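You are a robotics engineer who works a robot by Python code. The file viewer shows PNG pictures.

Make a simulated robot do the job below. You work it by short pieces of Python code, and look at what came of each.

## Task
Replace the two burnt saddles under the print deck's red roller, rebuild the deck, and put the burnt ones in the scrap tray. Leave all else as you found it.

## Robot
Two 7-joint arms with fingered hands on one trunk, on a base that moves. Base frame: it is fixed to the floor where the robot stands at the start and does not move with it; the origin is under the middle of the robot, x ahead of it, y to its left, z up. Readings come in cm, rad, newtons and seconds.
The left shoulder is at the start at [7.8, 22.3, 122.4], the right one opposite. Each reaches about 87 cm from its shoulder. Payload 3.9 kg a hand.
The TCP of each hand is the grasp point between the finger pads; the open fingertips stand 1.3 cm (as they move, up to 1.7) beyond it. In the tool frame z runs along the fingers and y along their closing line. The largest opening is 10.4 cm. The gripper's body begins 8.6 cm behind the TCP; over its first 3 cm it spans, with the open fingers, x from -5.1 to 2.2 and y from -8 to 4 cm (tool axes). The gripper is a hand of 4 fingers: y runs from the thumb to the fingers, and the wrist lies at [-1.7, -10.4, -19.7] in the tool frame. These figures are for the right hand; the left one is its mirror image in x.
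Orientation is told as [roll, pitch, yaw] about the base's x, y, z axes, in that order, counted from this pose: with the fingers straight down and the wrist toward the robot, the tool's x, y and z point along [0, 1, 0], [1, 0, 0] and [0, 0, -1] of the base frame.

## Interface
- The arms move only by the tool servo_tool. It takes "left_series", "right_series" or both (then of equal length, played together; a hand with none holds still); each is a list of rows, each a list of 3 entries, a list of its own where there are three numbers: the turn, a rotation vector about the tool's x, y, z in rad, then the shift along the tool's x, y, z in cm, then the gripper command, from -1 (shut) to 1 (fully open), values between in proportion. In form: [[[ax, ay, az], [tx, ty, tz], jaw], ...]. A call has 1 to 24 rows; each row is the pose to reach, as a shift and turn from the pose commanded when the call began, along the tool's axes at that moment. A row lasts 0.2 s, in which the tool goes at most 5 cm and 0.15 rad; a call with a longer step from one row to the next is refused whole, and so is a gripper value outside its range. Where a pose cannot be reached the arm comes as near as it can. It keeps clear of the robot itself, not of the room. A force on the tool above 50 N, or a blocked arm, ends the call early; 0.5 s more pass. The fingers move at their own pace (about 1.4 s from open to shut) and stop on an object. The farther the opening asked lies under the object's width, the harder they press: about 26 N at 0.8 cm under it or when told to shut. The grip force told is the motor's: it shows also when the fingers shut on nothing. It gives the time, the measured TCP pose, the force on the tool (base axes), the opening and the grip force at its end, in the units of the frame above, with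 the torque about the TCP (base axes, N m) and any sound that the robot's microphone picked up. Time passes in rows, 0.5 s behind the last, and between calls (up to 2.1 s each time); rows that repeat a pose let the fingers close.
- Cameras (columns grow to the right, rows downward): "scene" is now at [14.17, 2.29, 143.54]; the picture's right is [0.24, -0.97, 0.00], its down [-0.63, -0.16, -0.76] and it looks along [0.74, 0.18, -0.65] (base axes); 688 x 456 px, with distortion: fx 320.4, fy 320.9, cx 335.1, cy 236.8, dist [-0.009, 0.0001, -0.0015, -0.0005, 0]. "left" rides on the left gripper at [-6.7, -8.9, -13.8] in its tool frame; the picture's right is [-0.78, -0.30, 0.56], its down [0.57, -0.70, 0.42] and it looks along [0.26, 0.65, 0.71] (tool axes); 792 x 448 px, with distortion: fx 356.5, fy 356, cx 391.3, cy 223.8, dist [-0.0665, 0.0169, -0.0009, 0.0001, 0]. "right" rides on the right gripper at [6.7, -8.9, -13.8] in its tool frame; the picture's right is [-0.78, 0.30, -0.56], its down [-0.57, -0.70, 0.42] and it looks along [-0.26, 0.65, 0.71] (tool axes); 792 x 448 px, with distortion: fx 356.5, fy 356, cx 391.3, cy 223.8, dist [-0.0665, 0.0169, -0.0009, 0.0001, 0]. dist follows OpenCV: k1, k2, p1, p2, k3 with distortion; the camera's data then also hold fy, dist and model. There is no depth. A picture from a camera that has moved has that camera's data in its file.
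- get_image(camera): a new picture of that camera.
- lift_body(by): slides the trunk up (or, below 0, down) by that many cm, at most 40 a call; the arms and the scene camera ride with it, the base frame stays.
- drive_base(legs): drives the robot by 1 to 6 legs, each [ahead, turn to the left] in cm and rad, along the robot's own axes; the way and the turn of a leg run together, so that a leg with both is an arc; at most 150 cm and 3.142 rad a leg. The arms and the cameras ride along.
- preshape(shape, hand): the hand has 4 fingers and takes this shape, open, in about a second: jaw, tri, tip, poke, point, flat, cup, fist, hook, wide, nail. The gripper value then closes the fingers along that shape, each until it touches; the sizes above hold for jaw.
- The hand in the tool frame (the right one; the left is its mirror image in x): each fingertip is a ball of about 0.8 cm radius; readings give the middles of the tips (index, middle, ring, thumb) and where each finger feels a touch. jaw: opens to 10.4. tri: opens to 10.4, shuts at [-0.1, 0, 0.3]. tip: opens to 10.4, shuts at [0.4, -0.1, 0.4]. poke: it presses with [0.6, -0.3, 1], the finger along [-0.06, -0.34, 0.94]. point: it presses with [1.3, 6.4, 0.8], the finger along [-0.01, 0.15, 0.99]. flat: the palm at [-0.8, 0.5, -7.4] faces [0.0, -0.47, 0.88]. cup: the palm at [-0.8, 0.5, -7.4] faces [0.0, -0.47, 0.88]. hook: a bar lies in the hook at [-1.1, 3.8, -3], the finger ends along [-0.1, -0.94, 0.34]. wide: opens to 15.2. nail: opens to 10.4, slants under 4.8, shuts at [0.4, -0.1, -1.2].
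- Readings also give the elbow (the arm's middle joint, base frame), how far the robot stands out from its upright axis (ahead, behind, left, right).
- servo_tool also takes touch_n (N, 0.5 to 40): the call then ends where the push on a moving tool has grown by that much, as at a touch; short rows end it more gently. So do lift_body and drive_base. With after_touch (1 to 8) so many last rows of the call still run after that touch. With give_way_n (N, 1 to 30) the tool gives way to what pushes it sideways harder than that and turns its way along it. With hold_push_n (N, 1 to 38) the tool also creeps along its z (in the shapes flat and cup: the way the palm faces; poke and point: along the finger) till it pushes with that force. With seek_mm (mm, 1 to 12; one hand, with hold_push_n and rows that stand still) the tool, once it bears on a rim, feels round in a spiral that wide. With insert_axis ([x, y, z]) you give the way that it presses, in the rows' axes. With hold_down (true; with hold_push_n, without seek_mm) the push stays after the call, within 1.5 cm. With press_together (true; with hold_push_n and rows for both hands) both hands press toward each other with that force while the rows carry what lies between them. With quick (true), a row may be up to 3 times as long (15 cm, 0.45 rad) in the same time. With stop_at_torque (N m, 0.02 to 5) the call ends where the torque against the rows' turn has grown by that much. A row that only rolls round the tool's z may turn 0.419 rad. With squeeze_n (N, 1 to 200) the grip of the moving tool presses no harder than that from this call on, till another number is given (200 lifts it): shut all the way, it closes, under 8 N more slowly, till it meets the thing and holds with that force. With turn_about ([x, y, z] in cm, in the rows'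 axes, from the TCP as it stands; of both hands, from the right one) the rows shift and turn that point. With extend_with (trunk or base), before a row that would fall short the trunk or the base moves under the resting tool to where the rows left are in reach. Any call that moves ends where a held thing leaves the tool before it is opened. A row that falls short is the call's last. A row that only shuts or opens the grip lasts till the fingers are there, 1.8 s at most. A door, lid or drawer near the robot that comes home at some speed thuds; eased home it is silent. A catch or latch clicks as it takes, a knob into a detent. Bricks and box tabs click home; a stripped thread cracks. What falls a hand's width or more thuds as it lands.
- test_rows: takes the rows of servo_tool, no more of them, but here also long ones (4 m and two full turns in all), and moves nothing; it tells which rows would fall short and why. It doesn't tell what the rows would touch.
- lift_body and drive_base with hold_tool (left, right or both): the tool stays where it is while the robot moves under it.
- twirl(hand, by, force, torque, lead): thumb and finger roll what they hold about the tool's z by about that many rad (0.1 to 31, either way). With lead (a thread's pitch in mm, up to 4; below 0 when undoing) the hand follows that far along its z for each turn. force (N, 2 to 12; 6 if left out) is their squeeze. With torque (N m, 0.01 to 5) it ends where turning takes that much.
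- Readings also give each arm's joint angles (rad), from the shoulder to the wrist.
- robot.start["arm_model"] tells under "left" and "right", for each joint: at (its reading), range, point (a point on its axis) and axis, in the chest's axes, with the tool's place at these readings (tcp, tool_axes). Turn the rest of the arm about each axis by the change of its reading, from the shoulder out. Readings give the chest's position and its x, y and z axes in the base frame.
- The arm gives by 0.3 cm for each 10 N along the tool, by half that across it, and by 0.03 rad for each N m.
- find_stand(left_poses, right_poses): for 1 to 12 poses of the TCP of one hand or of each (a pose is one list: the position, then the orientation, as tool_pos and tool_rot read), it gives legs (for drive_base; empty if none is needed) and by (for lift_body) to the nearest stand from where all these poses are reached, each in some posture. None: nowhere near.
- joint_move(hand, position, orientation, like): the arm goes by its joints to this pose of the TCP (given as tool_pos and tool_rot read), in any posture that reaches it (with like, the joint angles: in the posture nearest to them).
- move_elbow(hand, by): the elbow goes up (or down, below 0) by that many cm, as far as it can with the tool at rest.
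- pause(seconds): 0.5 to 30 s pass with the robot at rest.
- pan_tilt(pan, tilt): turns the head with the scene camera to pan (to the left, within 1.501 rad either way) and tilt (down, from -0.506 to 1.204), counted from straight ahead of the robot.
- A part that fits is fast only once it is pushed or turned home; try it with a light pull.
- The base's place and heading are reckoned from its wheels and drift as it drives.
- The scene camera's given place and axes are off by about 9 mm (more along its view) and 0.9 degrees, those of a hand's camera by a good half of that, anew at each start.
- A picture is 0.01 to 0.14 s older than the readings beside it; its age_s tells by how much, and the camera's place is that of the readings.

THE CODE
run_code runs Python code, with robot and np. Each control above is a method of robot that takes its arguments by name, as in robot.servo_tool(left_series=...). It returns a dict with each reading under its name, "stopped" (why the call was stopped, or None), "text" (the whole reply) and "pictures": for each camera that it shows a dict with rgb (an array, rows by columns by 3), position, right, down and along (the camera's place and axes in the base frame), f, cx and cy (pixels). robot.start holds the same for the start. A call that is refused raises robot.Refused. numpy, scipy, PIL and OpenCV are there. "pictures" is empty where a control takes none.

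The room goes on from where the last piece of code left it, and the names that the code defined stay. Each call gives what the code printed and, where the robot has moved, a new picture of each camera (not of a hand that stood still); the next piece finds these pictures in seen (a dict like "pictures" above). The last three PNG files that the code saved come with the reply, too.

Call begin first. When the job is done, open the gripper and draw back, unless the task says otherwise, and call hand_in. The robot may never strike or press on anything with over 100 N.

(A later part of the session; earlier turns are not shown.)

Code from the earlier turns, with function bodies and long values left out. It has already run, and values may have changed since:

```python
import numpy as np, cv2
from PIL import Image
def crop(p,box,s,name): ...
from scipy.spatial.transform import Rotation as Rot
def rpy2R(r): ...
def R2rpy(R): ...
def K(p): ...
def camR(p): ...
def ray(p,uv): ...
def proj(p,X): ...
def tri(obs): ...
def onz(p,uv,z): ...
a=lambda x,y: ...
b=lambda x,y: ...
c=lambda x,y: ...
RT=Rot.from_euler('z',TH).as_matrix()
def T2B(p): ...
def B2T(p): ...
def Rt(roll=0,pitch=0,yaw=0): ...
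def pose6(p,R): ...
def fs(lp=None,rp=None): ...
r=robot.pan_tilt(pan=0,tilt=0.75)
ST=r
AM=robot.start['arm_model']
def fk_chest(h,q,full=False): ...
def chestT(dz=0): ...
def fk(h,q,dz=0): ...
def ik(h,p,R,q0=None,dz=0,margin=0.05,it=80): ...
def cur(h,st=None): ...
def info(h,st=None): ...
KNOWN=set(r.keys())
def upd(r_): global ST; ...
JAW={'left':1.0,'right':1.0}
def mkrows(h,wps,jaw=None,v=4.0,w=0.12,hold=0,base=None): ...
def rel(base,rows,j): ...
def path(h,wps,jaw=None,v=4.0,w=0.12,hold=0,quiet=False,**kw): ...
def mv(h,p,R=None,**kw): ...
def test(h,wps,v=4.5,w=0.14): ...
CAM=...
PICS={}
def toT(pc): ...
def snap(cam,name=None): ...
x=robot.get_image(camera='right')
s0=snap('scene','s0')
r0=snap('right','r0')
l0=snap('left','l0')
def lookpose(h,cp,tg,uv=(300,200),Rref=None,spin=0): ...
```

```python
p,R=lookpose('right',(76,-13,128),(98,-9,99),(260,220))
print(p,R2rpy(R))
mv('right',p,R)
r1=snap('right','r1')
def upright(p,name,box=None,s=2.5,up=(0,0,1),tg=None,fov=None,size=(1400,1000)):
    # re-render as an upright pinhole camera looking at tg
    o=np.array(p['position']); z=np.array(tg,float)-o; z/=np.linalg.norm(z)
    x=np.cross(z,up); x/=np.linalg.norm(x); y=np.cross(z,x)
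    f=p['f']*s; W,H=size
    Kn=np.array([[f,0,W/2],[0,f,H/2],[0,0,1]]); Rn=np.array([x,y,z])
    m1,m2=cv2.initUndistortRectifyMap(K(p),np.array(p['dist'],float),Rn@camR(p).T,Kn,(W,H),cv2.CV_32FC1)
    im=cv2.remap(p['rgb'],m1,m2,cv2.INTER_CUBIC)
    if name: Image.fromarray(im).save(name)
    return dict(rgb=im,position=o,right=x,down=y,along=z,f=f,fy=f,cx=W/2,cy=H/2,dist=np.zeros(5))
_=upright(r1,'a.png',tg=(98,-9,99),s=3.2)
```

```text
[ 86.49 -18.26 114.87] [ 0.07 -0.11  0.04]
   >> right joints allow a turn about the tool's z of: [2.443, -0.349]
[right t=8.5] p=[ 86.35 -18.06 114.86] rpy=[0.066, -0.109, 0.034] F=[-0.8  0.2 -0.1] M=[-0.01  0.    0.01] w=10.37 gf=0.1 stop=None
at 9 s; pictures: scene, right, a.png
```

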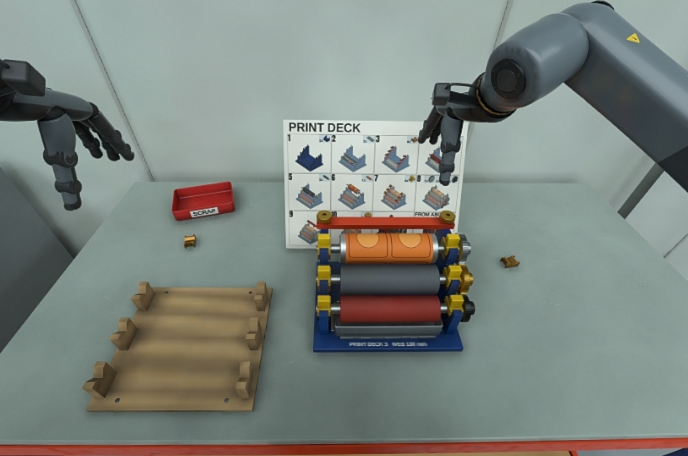

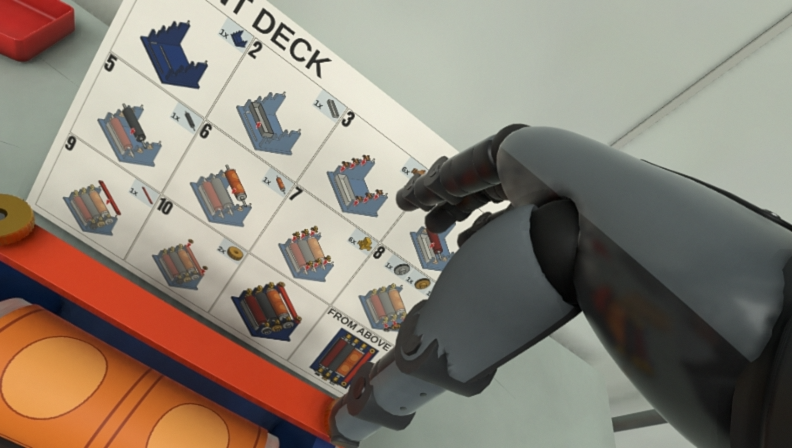

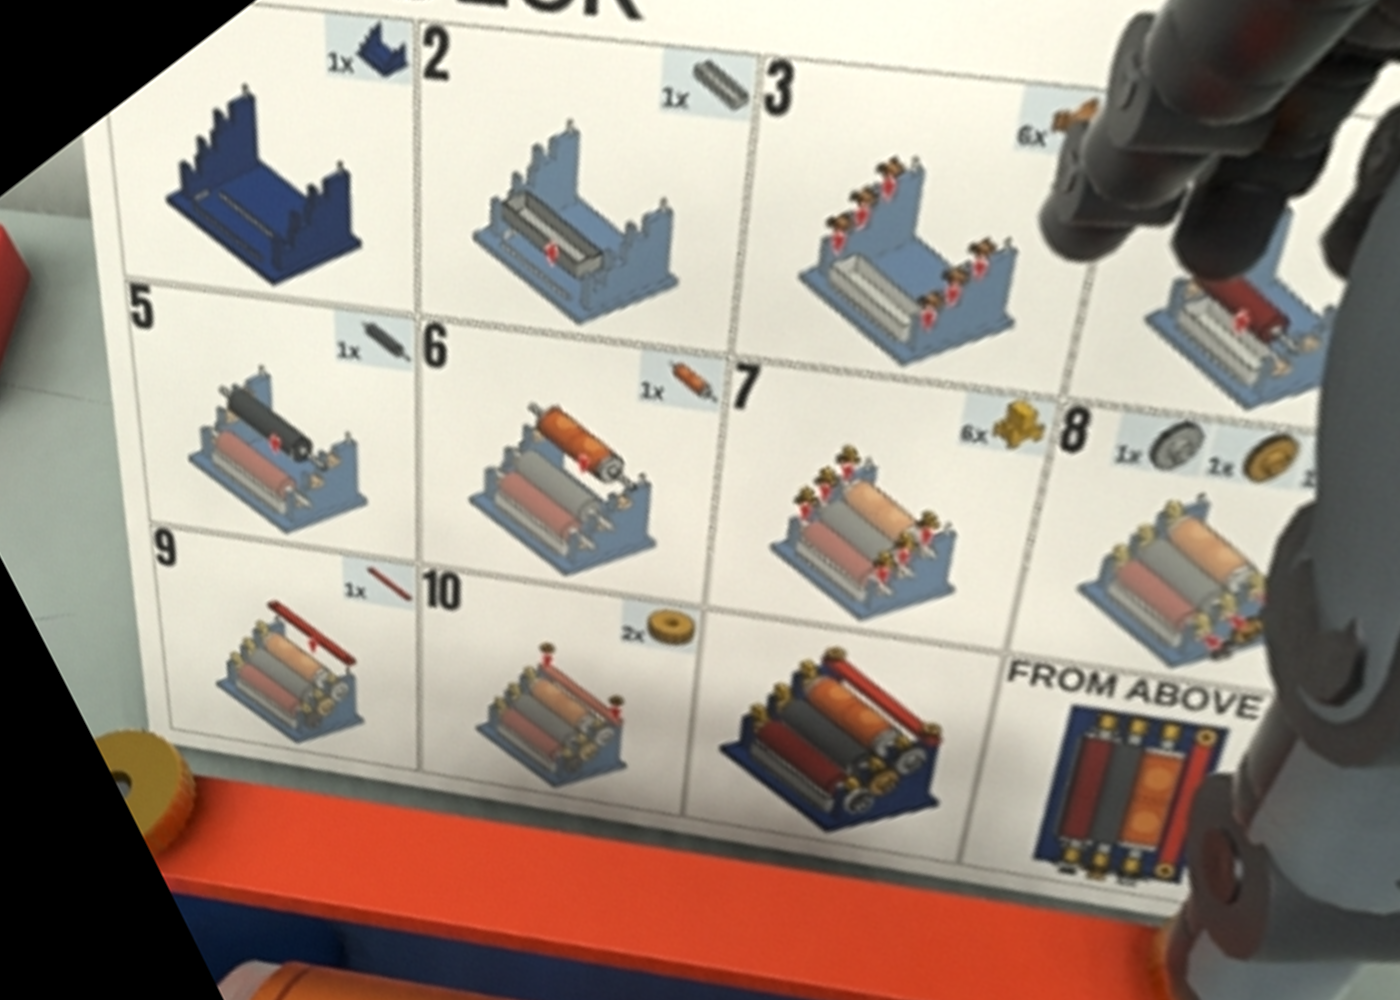

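```python
def handpts(h,p,R):
    sx=1 if h=='right' else -1
    pts=[(1.2,5.9,.3,1.2),(-1.1,6,.4,1.2),(-3.5,6,0,1.2),(0,-6,.1,1.2),(1,6.2,-4,1.6),(-3.5,6.2,-4,1.6),(0,-5.5,-4,1.6),(-1.3,1,-9,4.5),(-1.3,-4,-11,4.5),(6.7,-8.9,-14.5,3.5),(-1.7,-10.4,-19.7,6),(-1.5,-7,-15,5)]
    A=np.array(pts); A[:,0]*=sx
    return p+A[:,:3]@R.T,A[:,3]
BOX=[((50,-75,0),(130,70,88)),((63,-25,80),(73,5,98)),((71,-26,80),(80,5,102)),((76,-26,80),(88,5,106)),((55,12,80),(82,42,94)),((90,-30,80),(112,13,93)),((93,-30,80),(112,13,100)),((96,-30,80),(112,13,107)),((99,-30,80),(112,13,114))]
def clear(h,p,R):
    X,rad=handpts(h,np.array(p,float),R); m=99
    for lo,hi in BOX:
        d=np.linalg.norm(np.maximum(0,np.maximum(np.array(lo)-X,X-np.array(hi))),axis=1)-rad; m=min(m,d.min())
    return round(float(m),1)
def plan(h,views):
    q=None;out=[];pp,Rp=cur(h)
    for cp,tg,uv,spin in views:
        p,R=lookpose(h,np.array(cp,float),tg,uv,spin=spin)
        rows,_=mkrows(h,[(p,R)],base=(pp,Rp)); mc=99;me=0
        for pi,Ri in rows:
            q,e1,e2=ik(h,pi,Ri,q); mc=min(mc,clear(h,pi,Ri)); me=max(me,e1+30*e2)
        print(p,R2rpy(R),q,'err',round(me,2),'clear',mc); out.append((p,R)); pp,Rp=p,R
    return out
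VR=plan('right',[((76,-22,128),(97,-18,97),(250,220),0),
 ((68,-24,128),(82,-16,98),(250,220),0.0),
 ((60,-28,122),(78,-18,96),(220,200),0.3),
 ((62,-38,116),(77,-22,96),(200,180),0.4),
 ((52,-22,118),(74,-14,94),(240,220),-0.4),
 ((54,-8,122),(78,-6,96),(260,220),0.7),
 ((66,-4,132),(85,-6,98),(260,220),0.4)])
```

```text
[ 85.9  -27.65 114.58] [ 0.05 -0.07  0.03] [ 0.97  1.3  -0.54  1.56 -1.86  1.25 -2.73] err 0.0 clear 5.6
[ 76.02 -27.41 112.7 ] [0.17 0.08 0.11] [ 0.68  1.53 -0.39  1.78 -1.53  1.23 -2.76] err 0.0 clear 4.7
[ 68.05 -31.51 106.74] [ 0.31  0.02 -0.17] [ 0.45  2.31 -0.8   2.18 -0.92  0.36 -2.84] err 0.0 clear 3.0
[ 69.36 -37.63 100.01] [ 0.53  0.1  -0.11] [ 2.13  2.17 -2.52  1.93 -1.16  0.6  -2.95] err 4.48 clear 6.2
[ 66.14 -24.88 107.92] [-0.13 -0.26  0.41] [ 1.78  2.21 -1.84  2.44 -1.77  0.55 -2.85] err 3.49 clear 2.2
[ 62.02 -12.75 107.07] [ 0.47 -0.04 -0.57] [ 2.77  1.06 -2.52  2.46 -1.91  0.78 -0.56] err 5.18 clear 4.0
[ 71.67 -11.51 117.12] [ 0.13  0.05 -0.38] [ 2.72  1.16 -2.42  2.01 -1.31  0.95 -1.68] err 0.14 clear 5.7
at 9 s; pictures: none, as the robot has not moved
```

```python
KNOWN|={"right joints allow a turn about the tool's z of","left joints allow a turn about the tool's z of"}
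for i,(p,R) in enumerate(VR[:3]):
    mv('right',p,R); snap('right',f'r{i+2}')
_=upright(PICS['r2'],'a.png',tg=(97,-18,97),s=3.6)
_=upright(PICS['r3'],'b.png',tg=(78,-14,98),s=3)
_=upright(PICS['r4'],'c.png',tg=(76,-16,96),s=3)
```

```text
[right t=9.7] p=[ 85.93 -27.71 114.58] rpy=[0.059, -0.077, 0.028] F=[-0.1  0.   0. ] M=[0.01 0.01 0.02] w=10.37 gf=0.1 stop=None 
[right t=10.9] p=[ 76.22 -27.59 112.82] rpy=[0.169, 0.082, 0.106] F=[0.6 0.2 1. ] M=[0.   0.   0.03] w=10.37 gf=0.1 stop=None 
[right t=12.9] p=[ 68.03 -31.69 106.72] rpy=[0.307, 0.017, -0.172] F=[-0.4  0.5  0.4] M=[-0.02  0.02  0.01] w=10.37 gf=0.1 stop=None
at 13 s; pictures: scene, right, a.png, b.png, c.png
```

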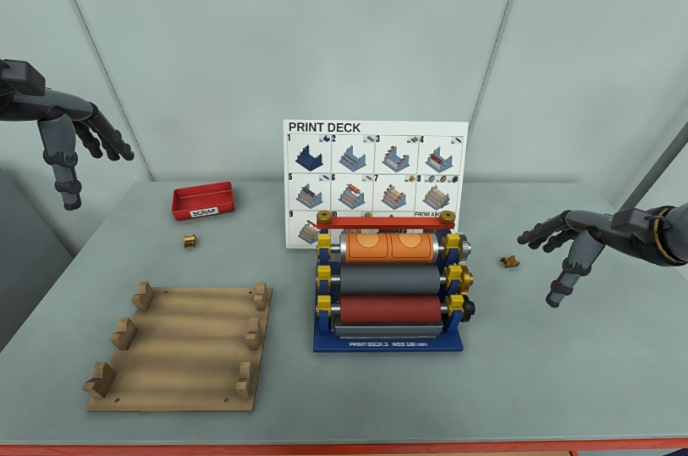

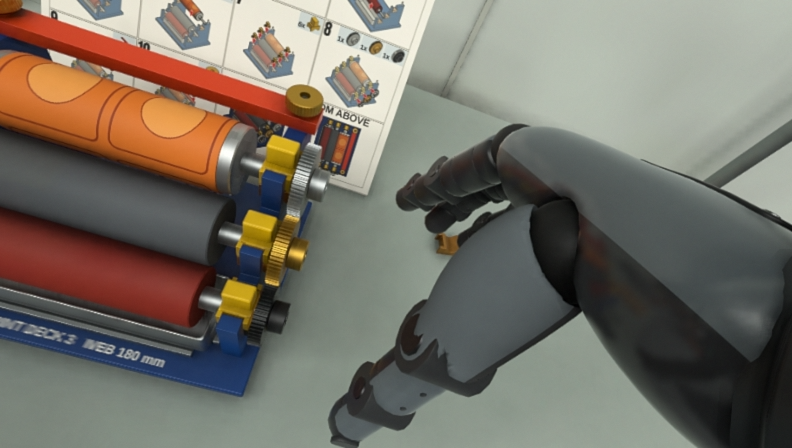

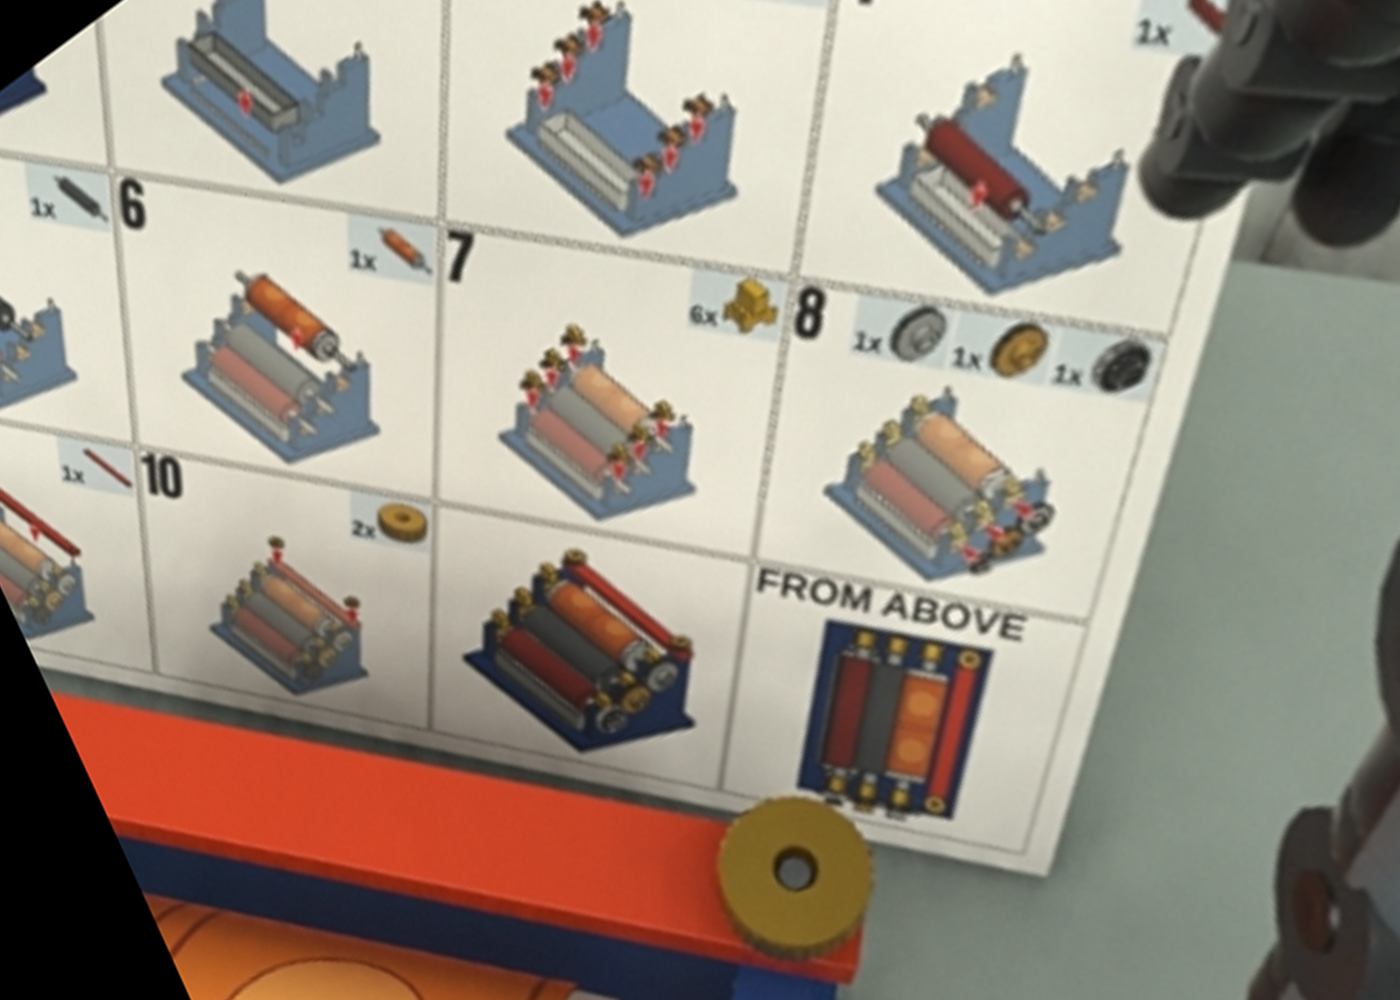

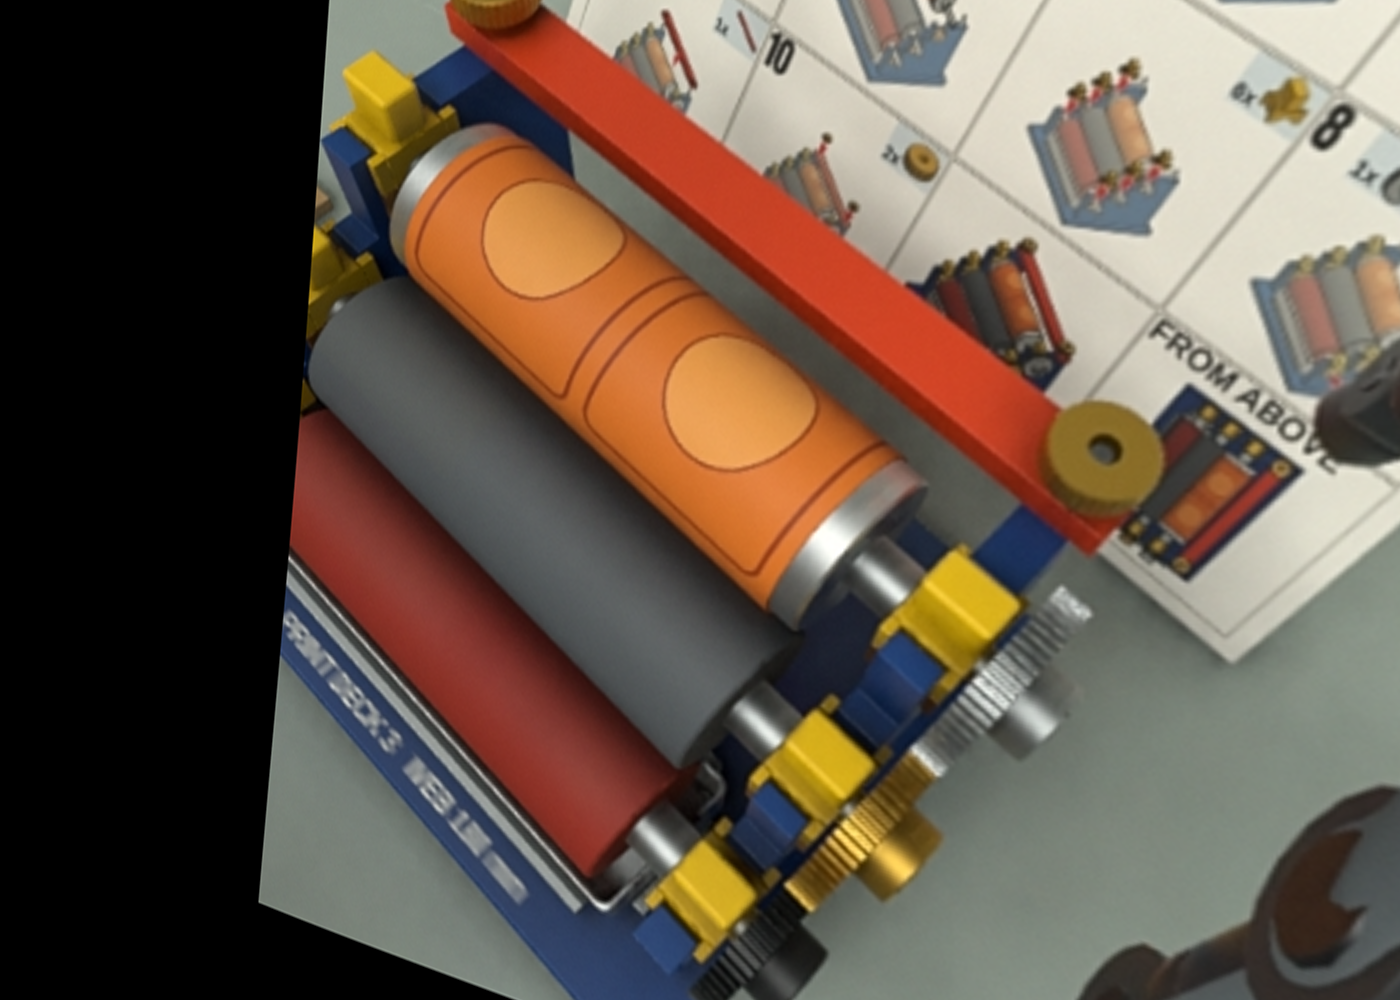

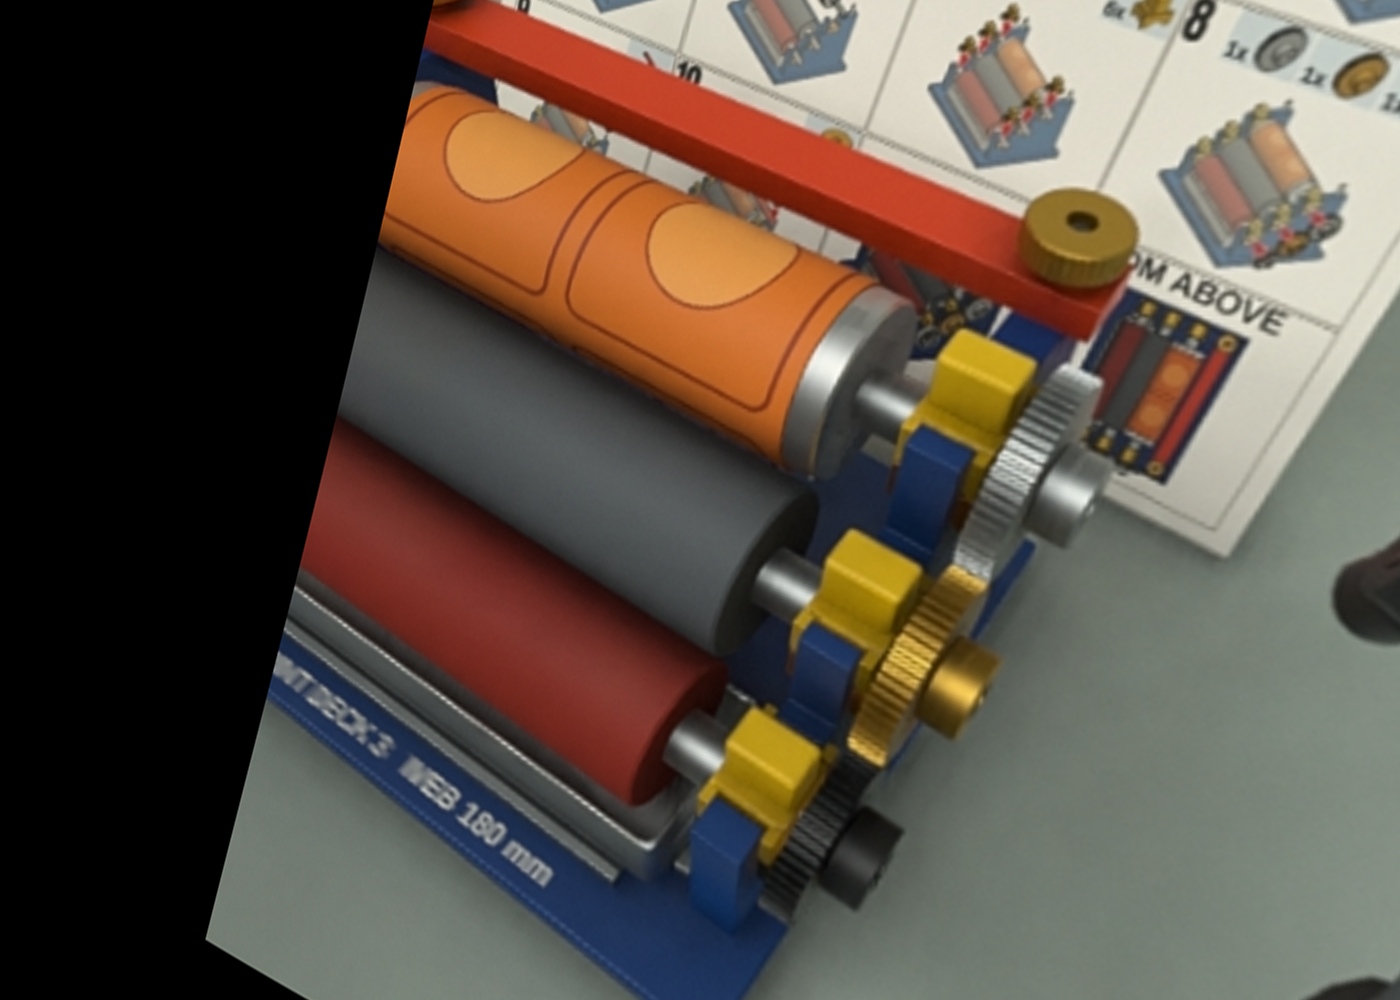

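```python
mv('right',(64,-36,124),Rt())
q=np.array(ST['right_joint angles']); print(q)
like,e1,e2=ik('right',(66,-34,124),Rt(),[0.426,1.342,0.108,2.227,1.271,-1.634,0.724]); print(like,e1,e2)
def jm(h,p,R,like=None):
    ps=pose6(p,R); kw={} if like is None else dict(like=[float(x) for x in like])
    upd(robot.joint_move(hand=h,position=ps[:3],orientation=ps[3:],**kw)); info(h); print(ST[h+'_joint angles'])
try: jm('right',(66,-34,124),Rt(),like)
except robot.Refused as e: print('refused',e)
```

```text
[right t=14.9] p=[ 63.77 -35.84 123.71] rpy=[0.002, -0.001, 0.003] F=[0.6 0.2 0.4] M=[ 0.01  0.01 -0.02] w=10.38 gf=0.1 stop=None 
[ 1.27  2.34 -0.98  2.06 -1.09  1.11 -2.98]
[ 0.3   1.35  0.49  2.32  1.46 -1.82  0.72] 0.0007519775425688718 1.6949289386822766e-05
[right t=19.9] p=[ 66.03 -33.98 123.91] rpy=[-0.002, 0.001, -0.003] F=[ 0.4 -0.5  0.7] M=[-0.02  0.02  0.  ] w=10.38 gf=0.1 stop=None 
[0.888, 2.416, -0.473, 2.337, 2.1, -0.963, 0.55]
at 20 s; pictures: scene, right
```

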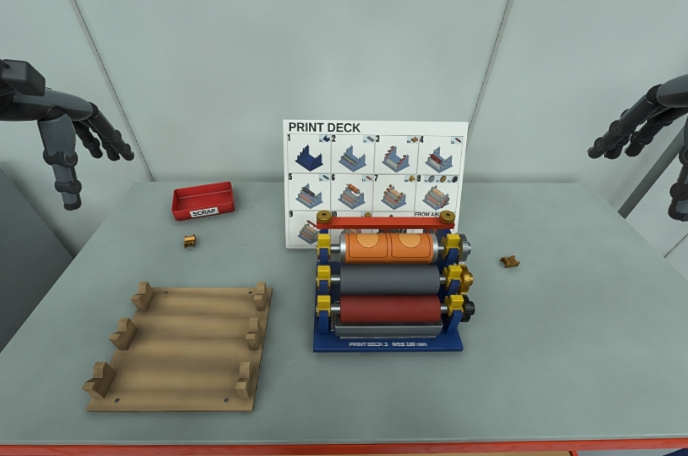

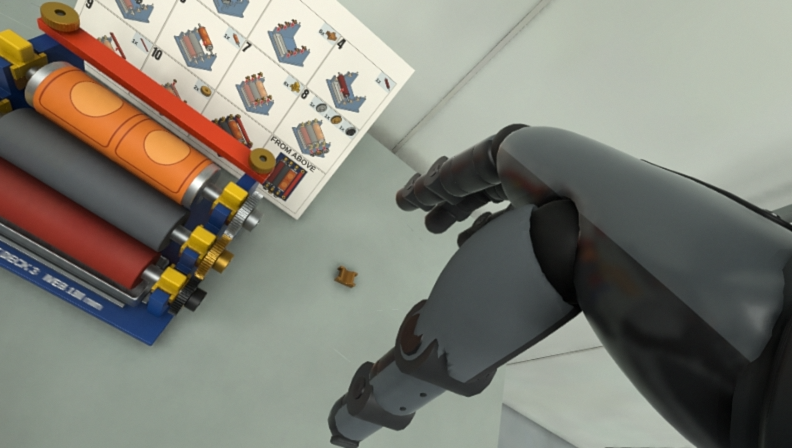

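```python
snap('right','r5')
VR=plan('right',[((64,-40,116),(78,-22,96),(230,220),-0.3),
 ((70,-44,108),(77,-22,96),(230,220),-0.3),
 ((72,-38,110),(86,-39,87),(300,200),0),
 ((62,-30,128),(80,-14,98),(260,220),-0.6),
 ((54,-8,124),(78,-8,96),(260,220),0.7),
 ((66,-4,132),(85,-6,98),(260,220),0.4)])
print()
VL=plan('left',[((72,8,128),(96,-2,99),(530,220),0),
 ((62,12,124),(80,0,98),(540,220),0),
 ((60,20,114),(76,2,95),(560,220),0.3),
 ((70,24,106),(76,2,95),(560,220),0.3),
 ((56,22,122),(68,24,90),(540,220),0),
 ((76,30,112),(95,35,88),(520,200),0),
 ])
```

```text
[ 76.34 -36.7  103.88] [ 0.28 -0.27  0.46] [ 0.93  1.88 -1.12  1.87  2.63 -0.58 -0.71] err 0.0 clear 5.9
[ 80.22 -34.7   97.09] [ 0.59 -0.37  0.58] [ 0.75  1.4  -0.92  1.27  2.79 -1.03 -0.97] err 0.0 clear 3.6
[ 79.37 -44.81  95.53] [-0.01  0.09 -0.01] [ 1.08  1.7  -1.43  1.86  1.34 -0.65  0.6 ] err 0.0 clear 4.8
[ 74.49 -28.35 115.7 ] [-0.02 -0.14  0.71] [ 1.38  1.93 -1.16  2.19  2.05 -0.79 -0.16] err 0.0 clear 4.0
[ 61.31 -13.7  109.03] [ 0.41 -0.03 -0.6 ] [-1.1   2.4   1.33  2.46  1.25 -1.31  2.31] err 12.86 clear 5.5
[ 71.67 -11.51 117.12] [ 0.13  0.05 -0.38] [-1.06  2.42  1.49  2.25  1.47 -1.35  1.79] err 8.19 clear 6.7

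[ 83.48  10.82 115.04] [-0.19 -0.17 -0.09] [ 0.89  0.96 -0.57  2.09  0.85 -1.4   1.03] err 0.0 clear 8.1
[ 72.63  13.37 110.11] [-0.26 -0.11 -0.13] [ 0.44  1.05 -0.29  2.46  0.9  -1.41  1.04] err 0.0 clear 6.8
[ 73.36  17.01 103.03] [-0.25 -0.35 -0.43] [-0.    0.94 -0.1   2.4   0.96 -0.94  0.38] err 0.0 clear 5.7
[79.95 14.14 95.44] [-0.63 -0.38 -0.58] [ 0.28  0.78 -0.22  1.79  1.68 -0.94 -0.25] err 0.0 clear -1.2
[ 62.32  30.38 107.94] [0.11 0.15 0.06] [-1.1   1.8   1.2   2.46  1.41 -1.23  0.94] err 3.7 clear -0.4
[ 84.93  39.79 100.5 ] [ 0.17 -0.1   0.11] [-1.1   2.37  0.65  1.79  0.94 -0.54  1.32] err 0.77 clear 4.6
at 20 s; pictures: none, as the robot has not moved
```

```python
for i,(p,R) in enumerate(VR[:4]):
    if i==3: mv('right',(78,-44,108),None,quiet=True)
    mv('right',p,R); snap('right',f'r{i+6}'); print(ST['right_joint angles'])
_=upright(PICS['r6'],'a.png',tg=(77,-20,96),s=3.6)
_=upright(PICS['r7'],'b.png',tg=(76,-22,96),s=3.6)
_=upright(PICS['r8'],'c.png',tg=(85.5,-40,88),s=8,size=(900,700))
```

```text
[right t=21.5] p=[ 76.39 -36.56 103.9 ] rpy=[0.286, -0.278, 0.467] F=[0.3 0.2 0. ] M=[-0.01  0.   -0.02] w=10.38 gf=0.2 stop=None 
[0.955, 1.874, -1.14, 1.862, 2.646, -0.586, -0.721]
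[right t=22.9] p=[ 79.89 -34.79  97.19] rpy=[0.589, -0.371, 0.586] F=[-0.   0.2 -0.3] M=[-0.01 -0.02  0.  ] w=10.38 gf=0.0 stop=None 
[0.752, 1.401, -0.909, 1.272, 2.787, -1.038, -0.969]
[right t=25.2] p=[ 79.65 -44.86  95.51] rpy=[-0.009, 0.099, -0.02] F=[ 1.  -0.3 -0.1] M=[ 0.03 -0.01  0.03] w=10.38 gf=0.1 stop=None 
[0.915, 1.676, -1.225, 1.845, 1.332, -0.707, 0.59]
[right t=28.4] p=[ 74.58 -28.18 115.65] rpy=[-0.017, -0.141, 0.707] F=[-0.1  0.5 -0.3] M=[ 0.04 -0.    0.  ] w=10.38 gf=0.1 stop=None 
[1.157, 1.927, -0.939, 2.18, 2.066, -0.791, -0.166]
at 28 s; pictures: scene, right, a.png, b.png, c.png
```

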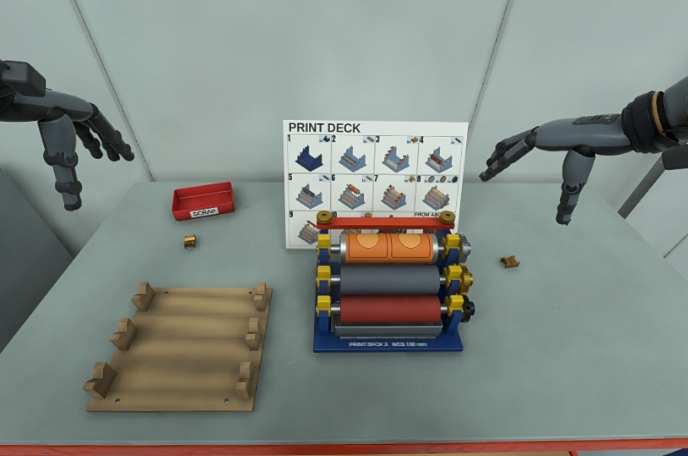

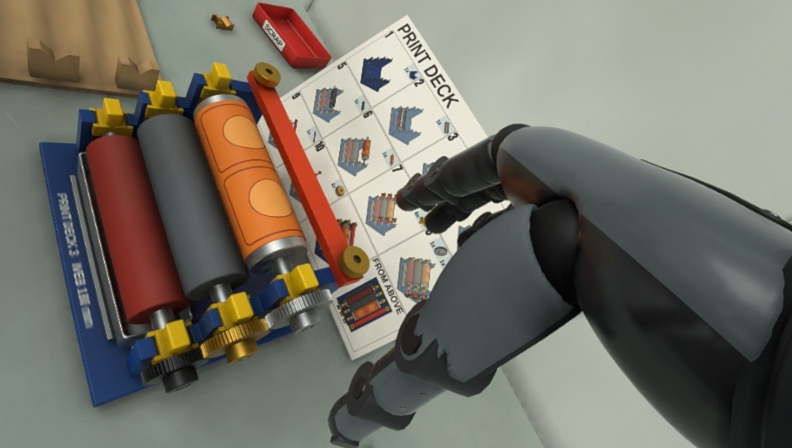

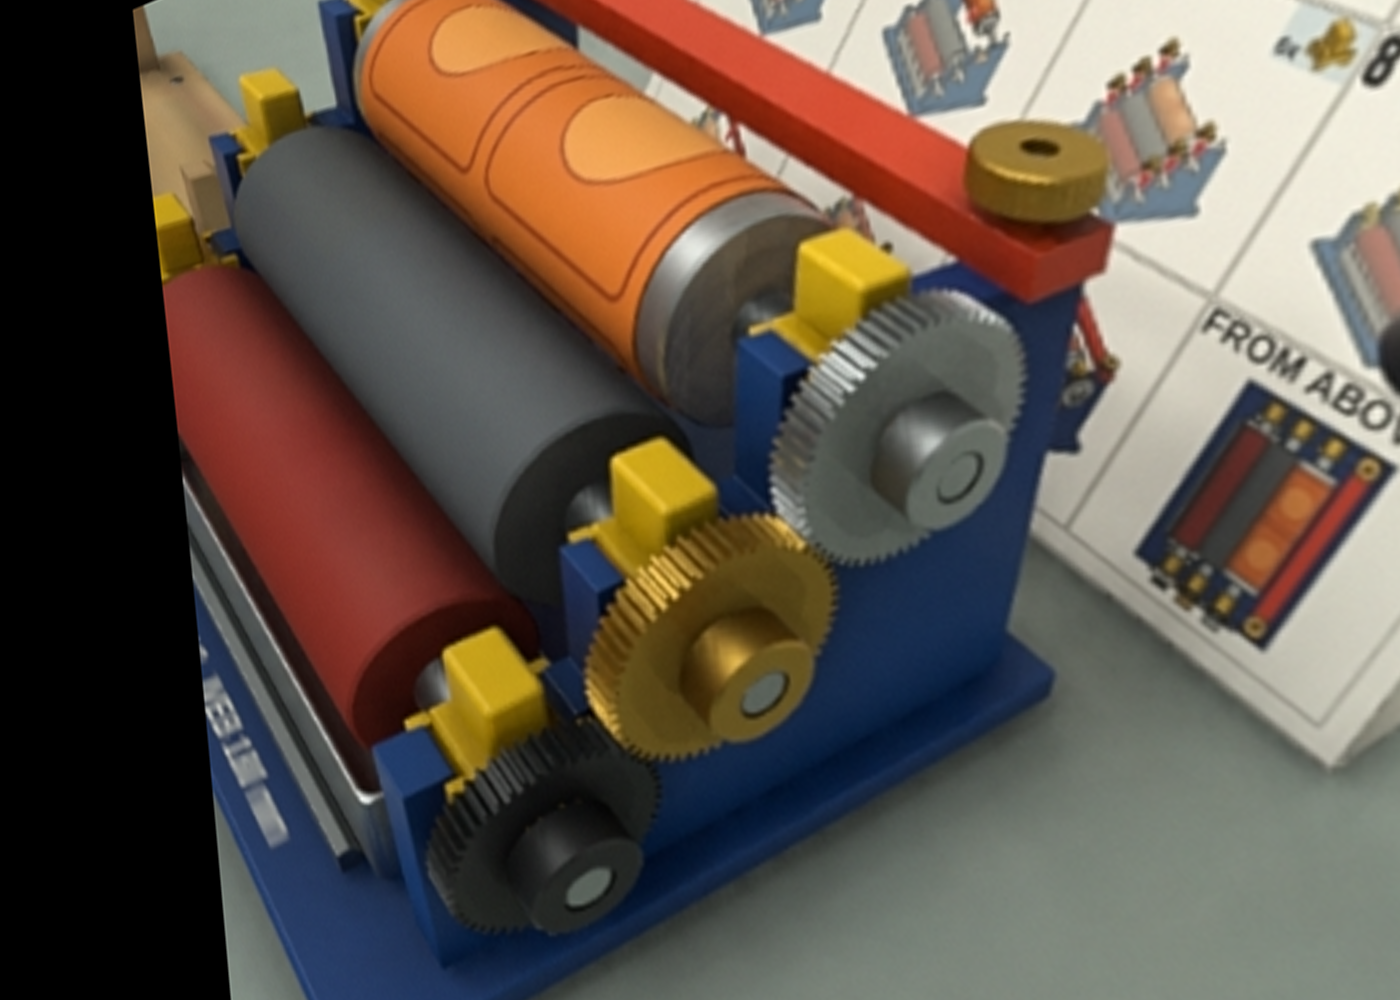

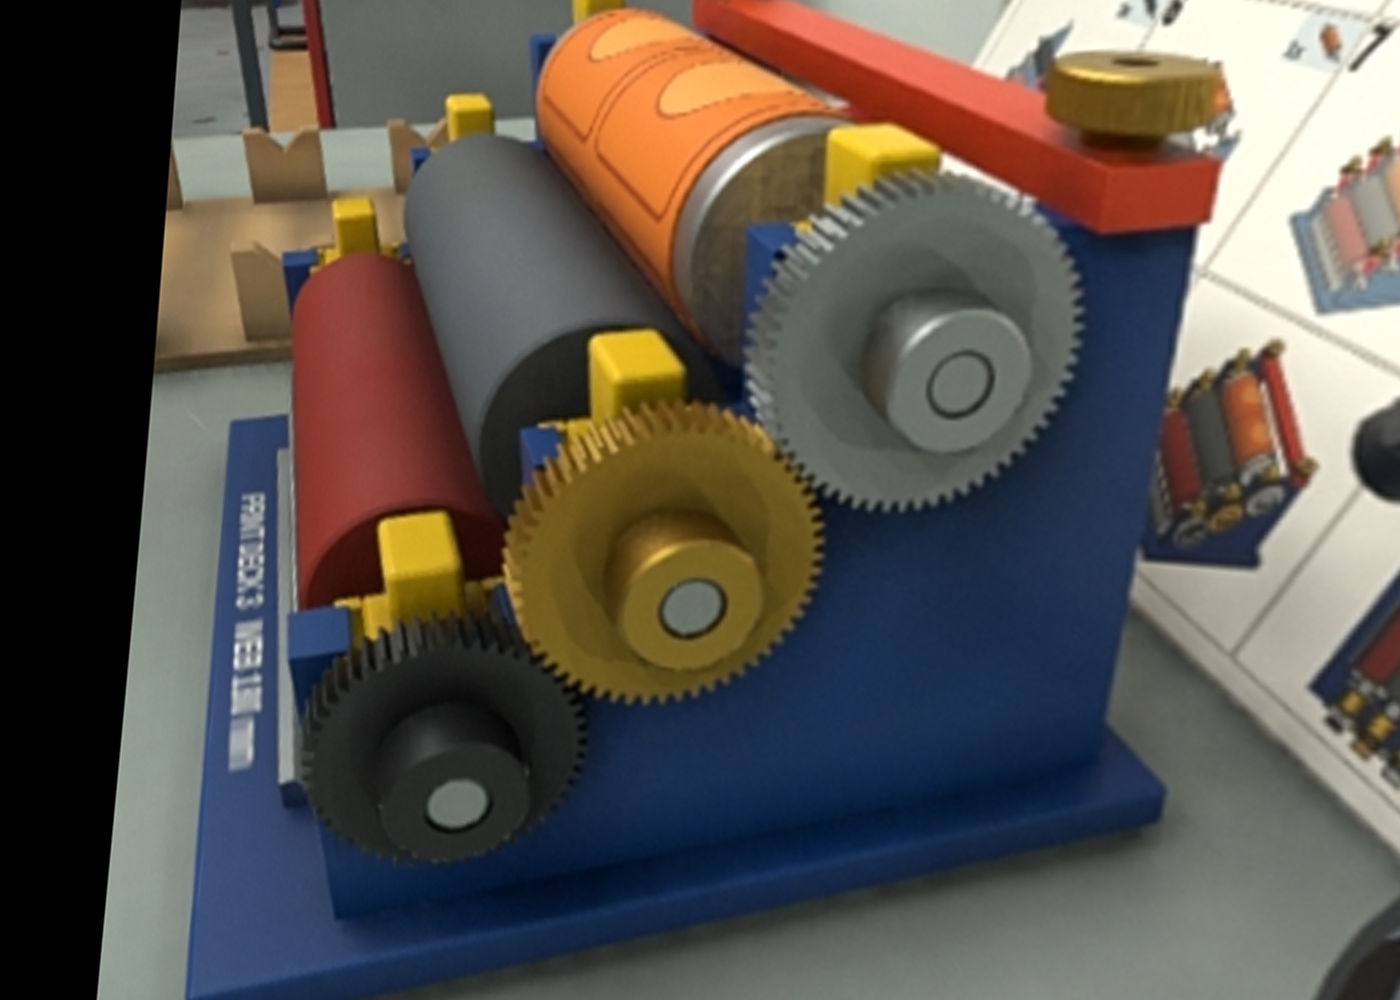

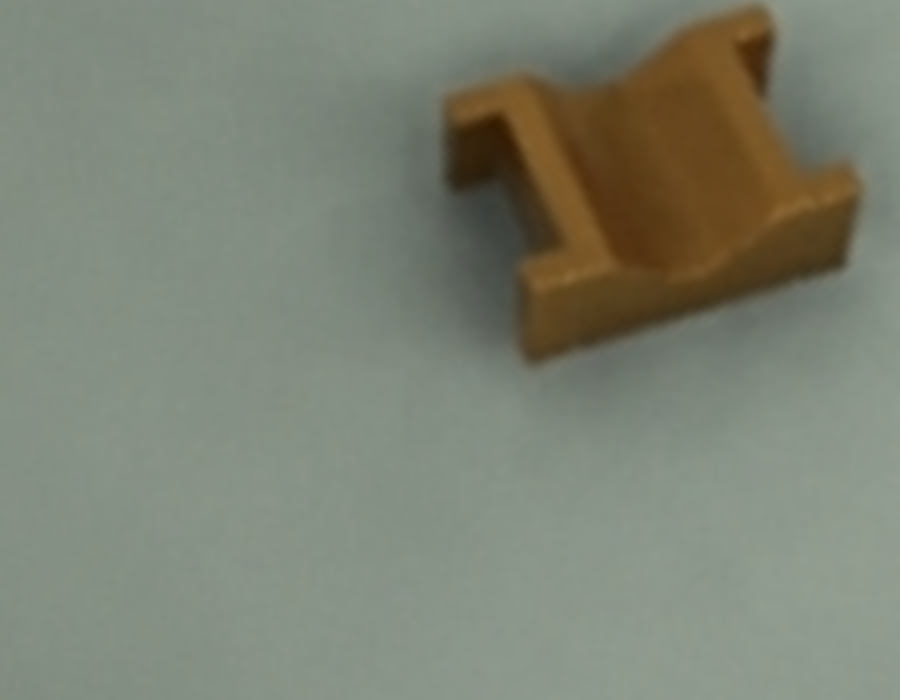

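```python
mv('right',(68,-38,118),Rt())
for i,(p,R) in enumerate(VL[:3]):
    mv('left',p,R); snap('left',f'l{i+1}'); print(ST['left_joint angles'])
p,R=lookpose('left',np.array((68,26,107.)),(76,2,95),(560,220),spin=0.3); print(p,R2rpy(R),clear('left',p,R))
_=upright(PICS['l2'],'a.png',tg=(77,-2,97),s=3.6)
_=upright(PICS['l3'],'b.png',tg=(76,2,96),s=3.6)
```

```text
[right t=30.1] p=[ 67.87 -38.27 118.18] rpy=[-0.003, 0.004, 0.002] F=[-0.4  0.5 -0.5] M=[0.05 0.03 0.  ] w=10.38 gf=0.0 stop=None 
[left t=31.8] p=[ 83.54  10.66 115.19] rpy=[-0.185, -0.164, -0.095] F=[ 0.8  0.7 -0.2] M=[-0.02  0.04 -0.01] w=10.37 gf=0.0 stop=None 
[0.89, 0.935, -0.56, 2.084, 0.845, -1.421, 1.016]
[left t=33.2] p=[ 72.53  13.31 109.82] rpy=[-0.265, -0.12, -0.127] F=[-0.1 -0.4  0.7] M=[-0.02  0.02 -0.02] w=10.37 gf=0.0 stop=None 
[0.438, 1.107, -0.319, 2.473, 0.888, -1.347, 1.075]
[left t=34.4] p=[ 73.42  17.22 103.07] rpy=[-0.257, -0.343, -0.437] F=[-0.2 -0.1  0. ] M=[-0.04  0.01  0.02] w=10.37 gf=0.1 stop=None 
[0.009, 1.126, -0.15, 2.391, 0.997, -0.796, 0.476]
[78.73 16.56 96.83] [-0.6  -0.41 -0.56] -0.9
at 34 s; pictures: scene, right, left, a.png, b.png
```

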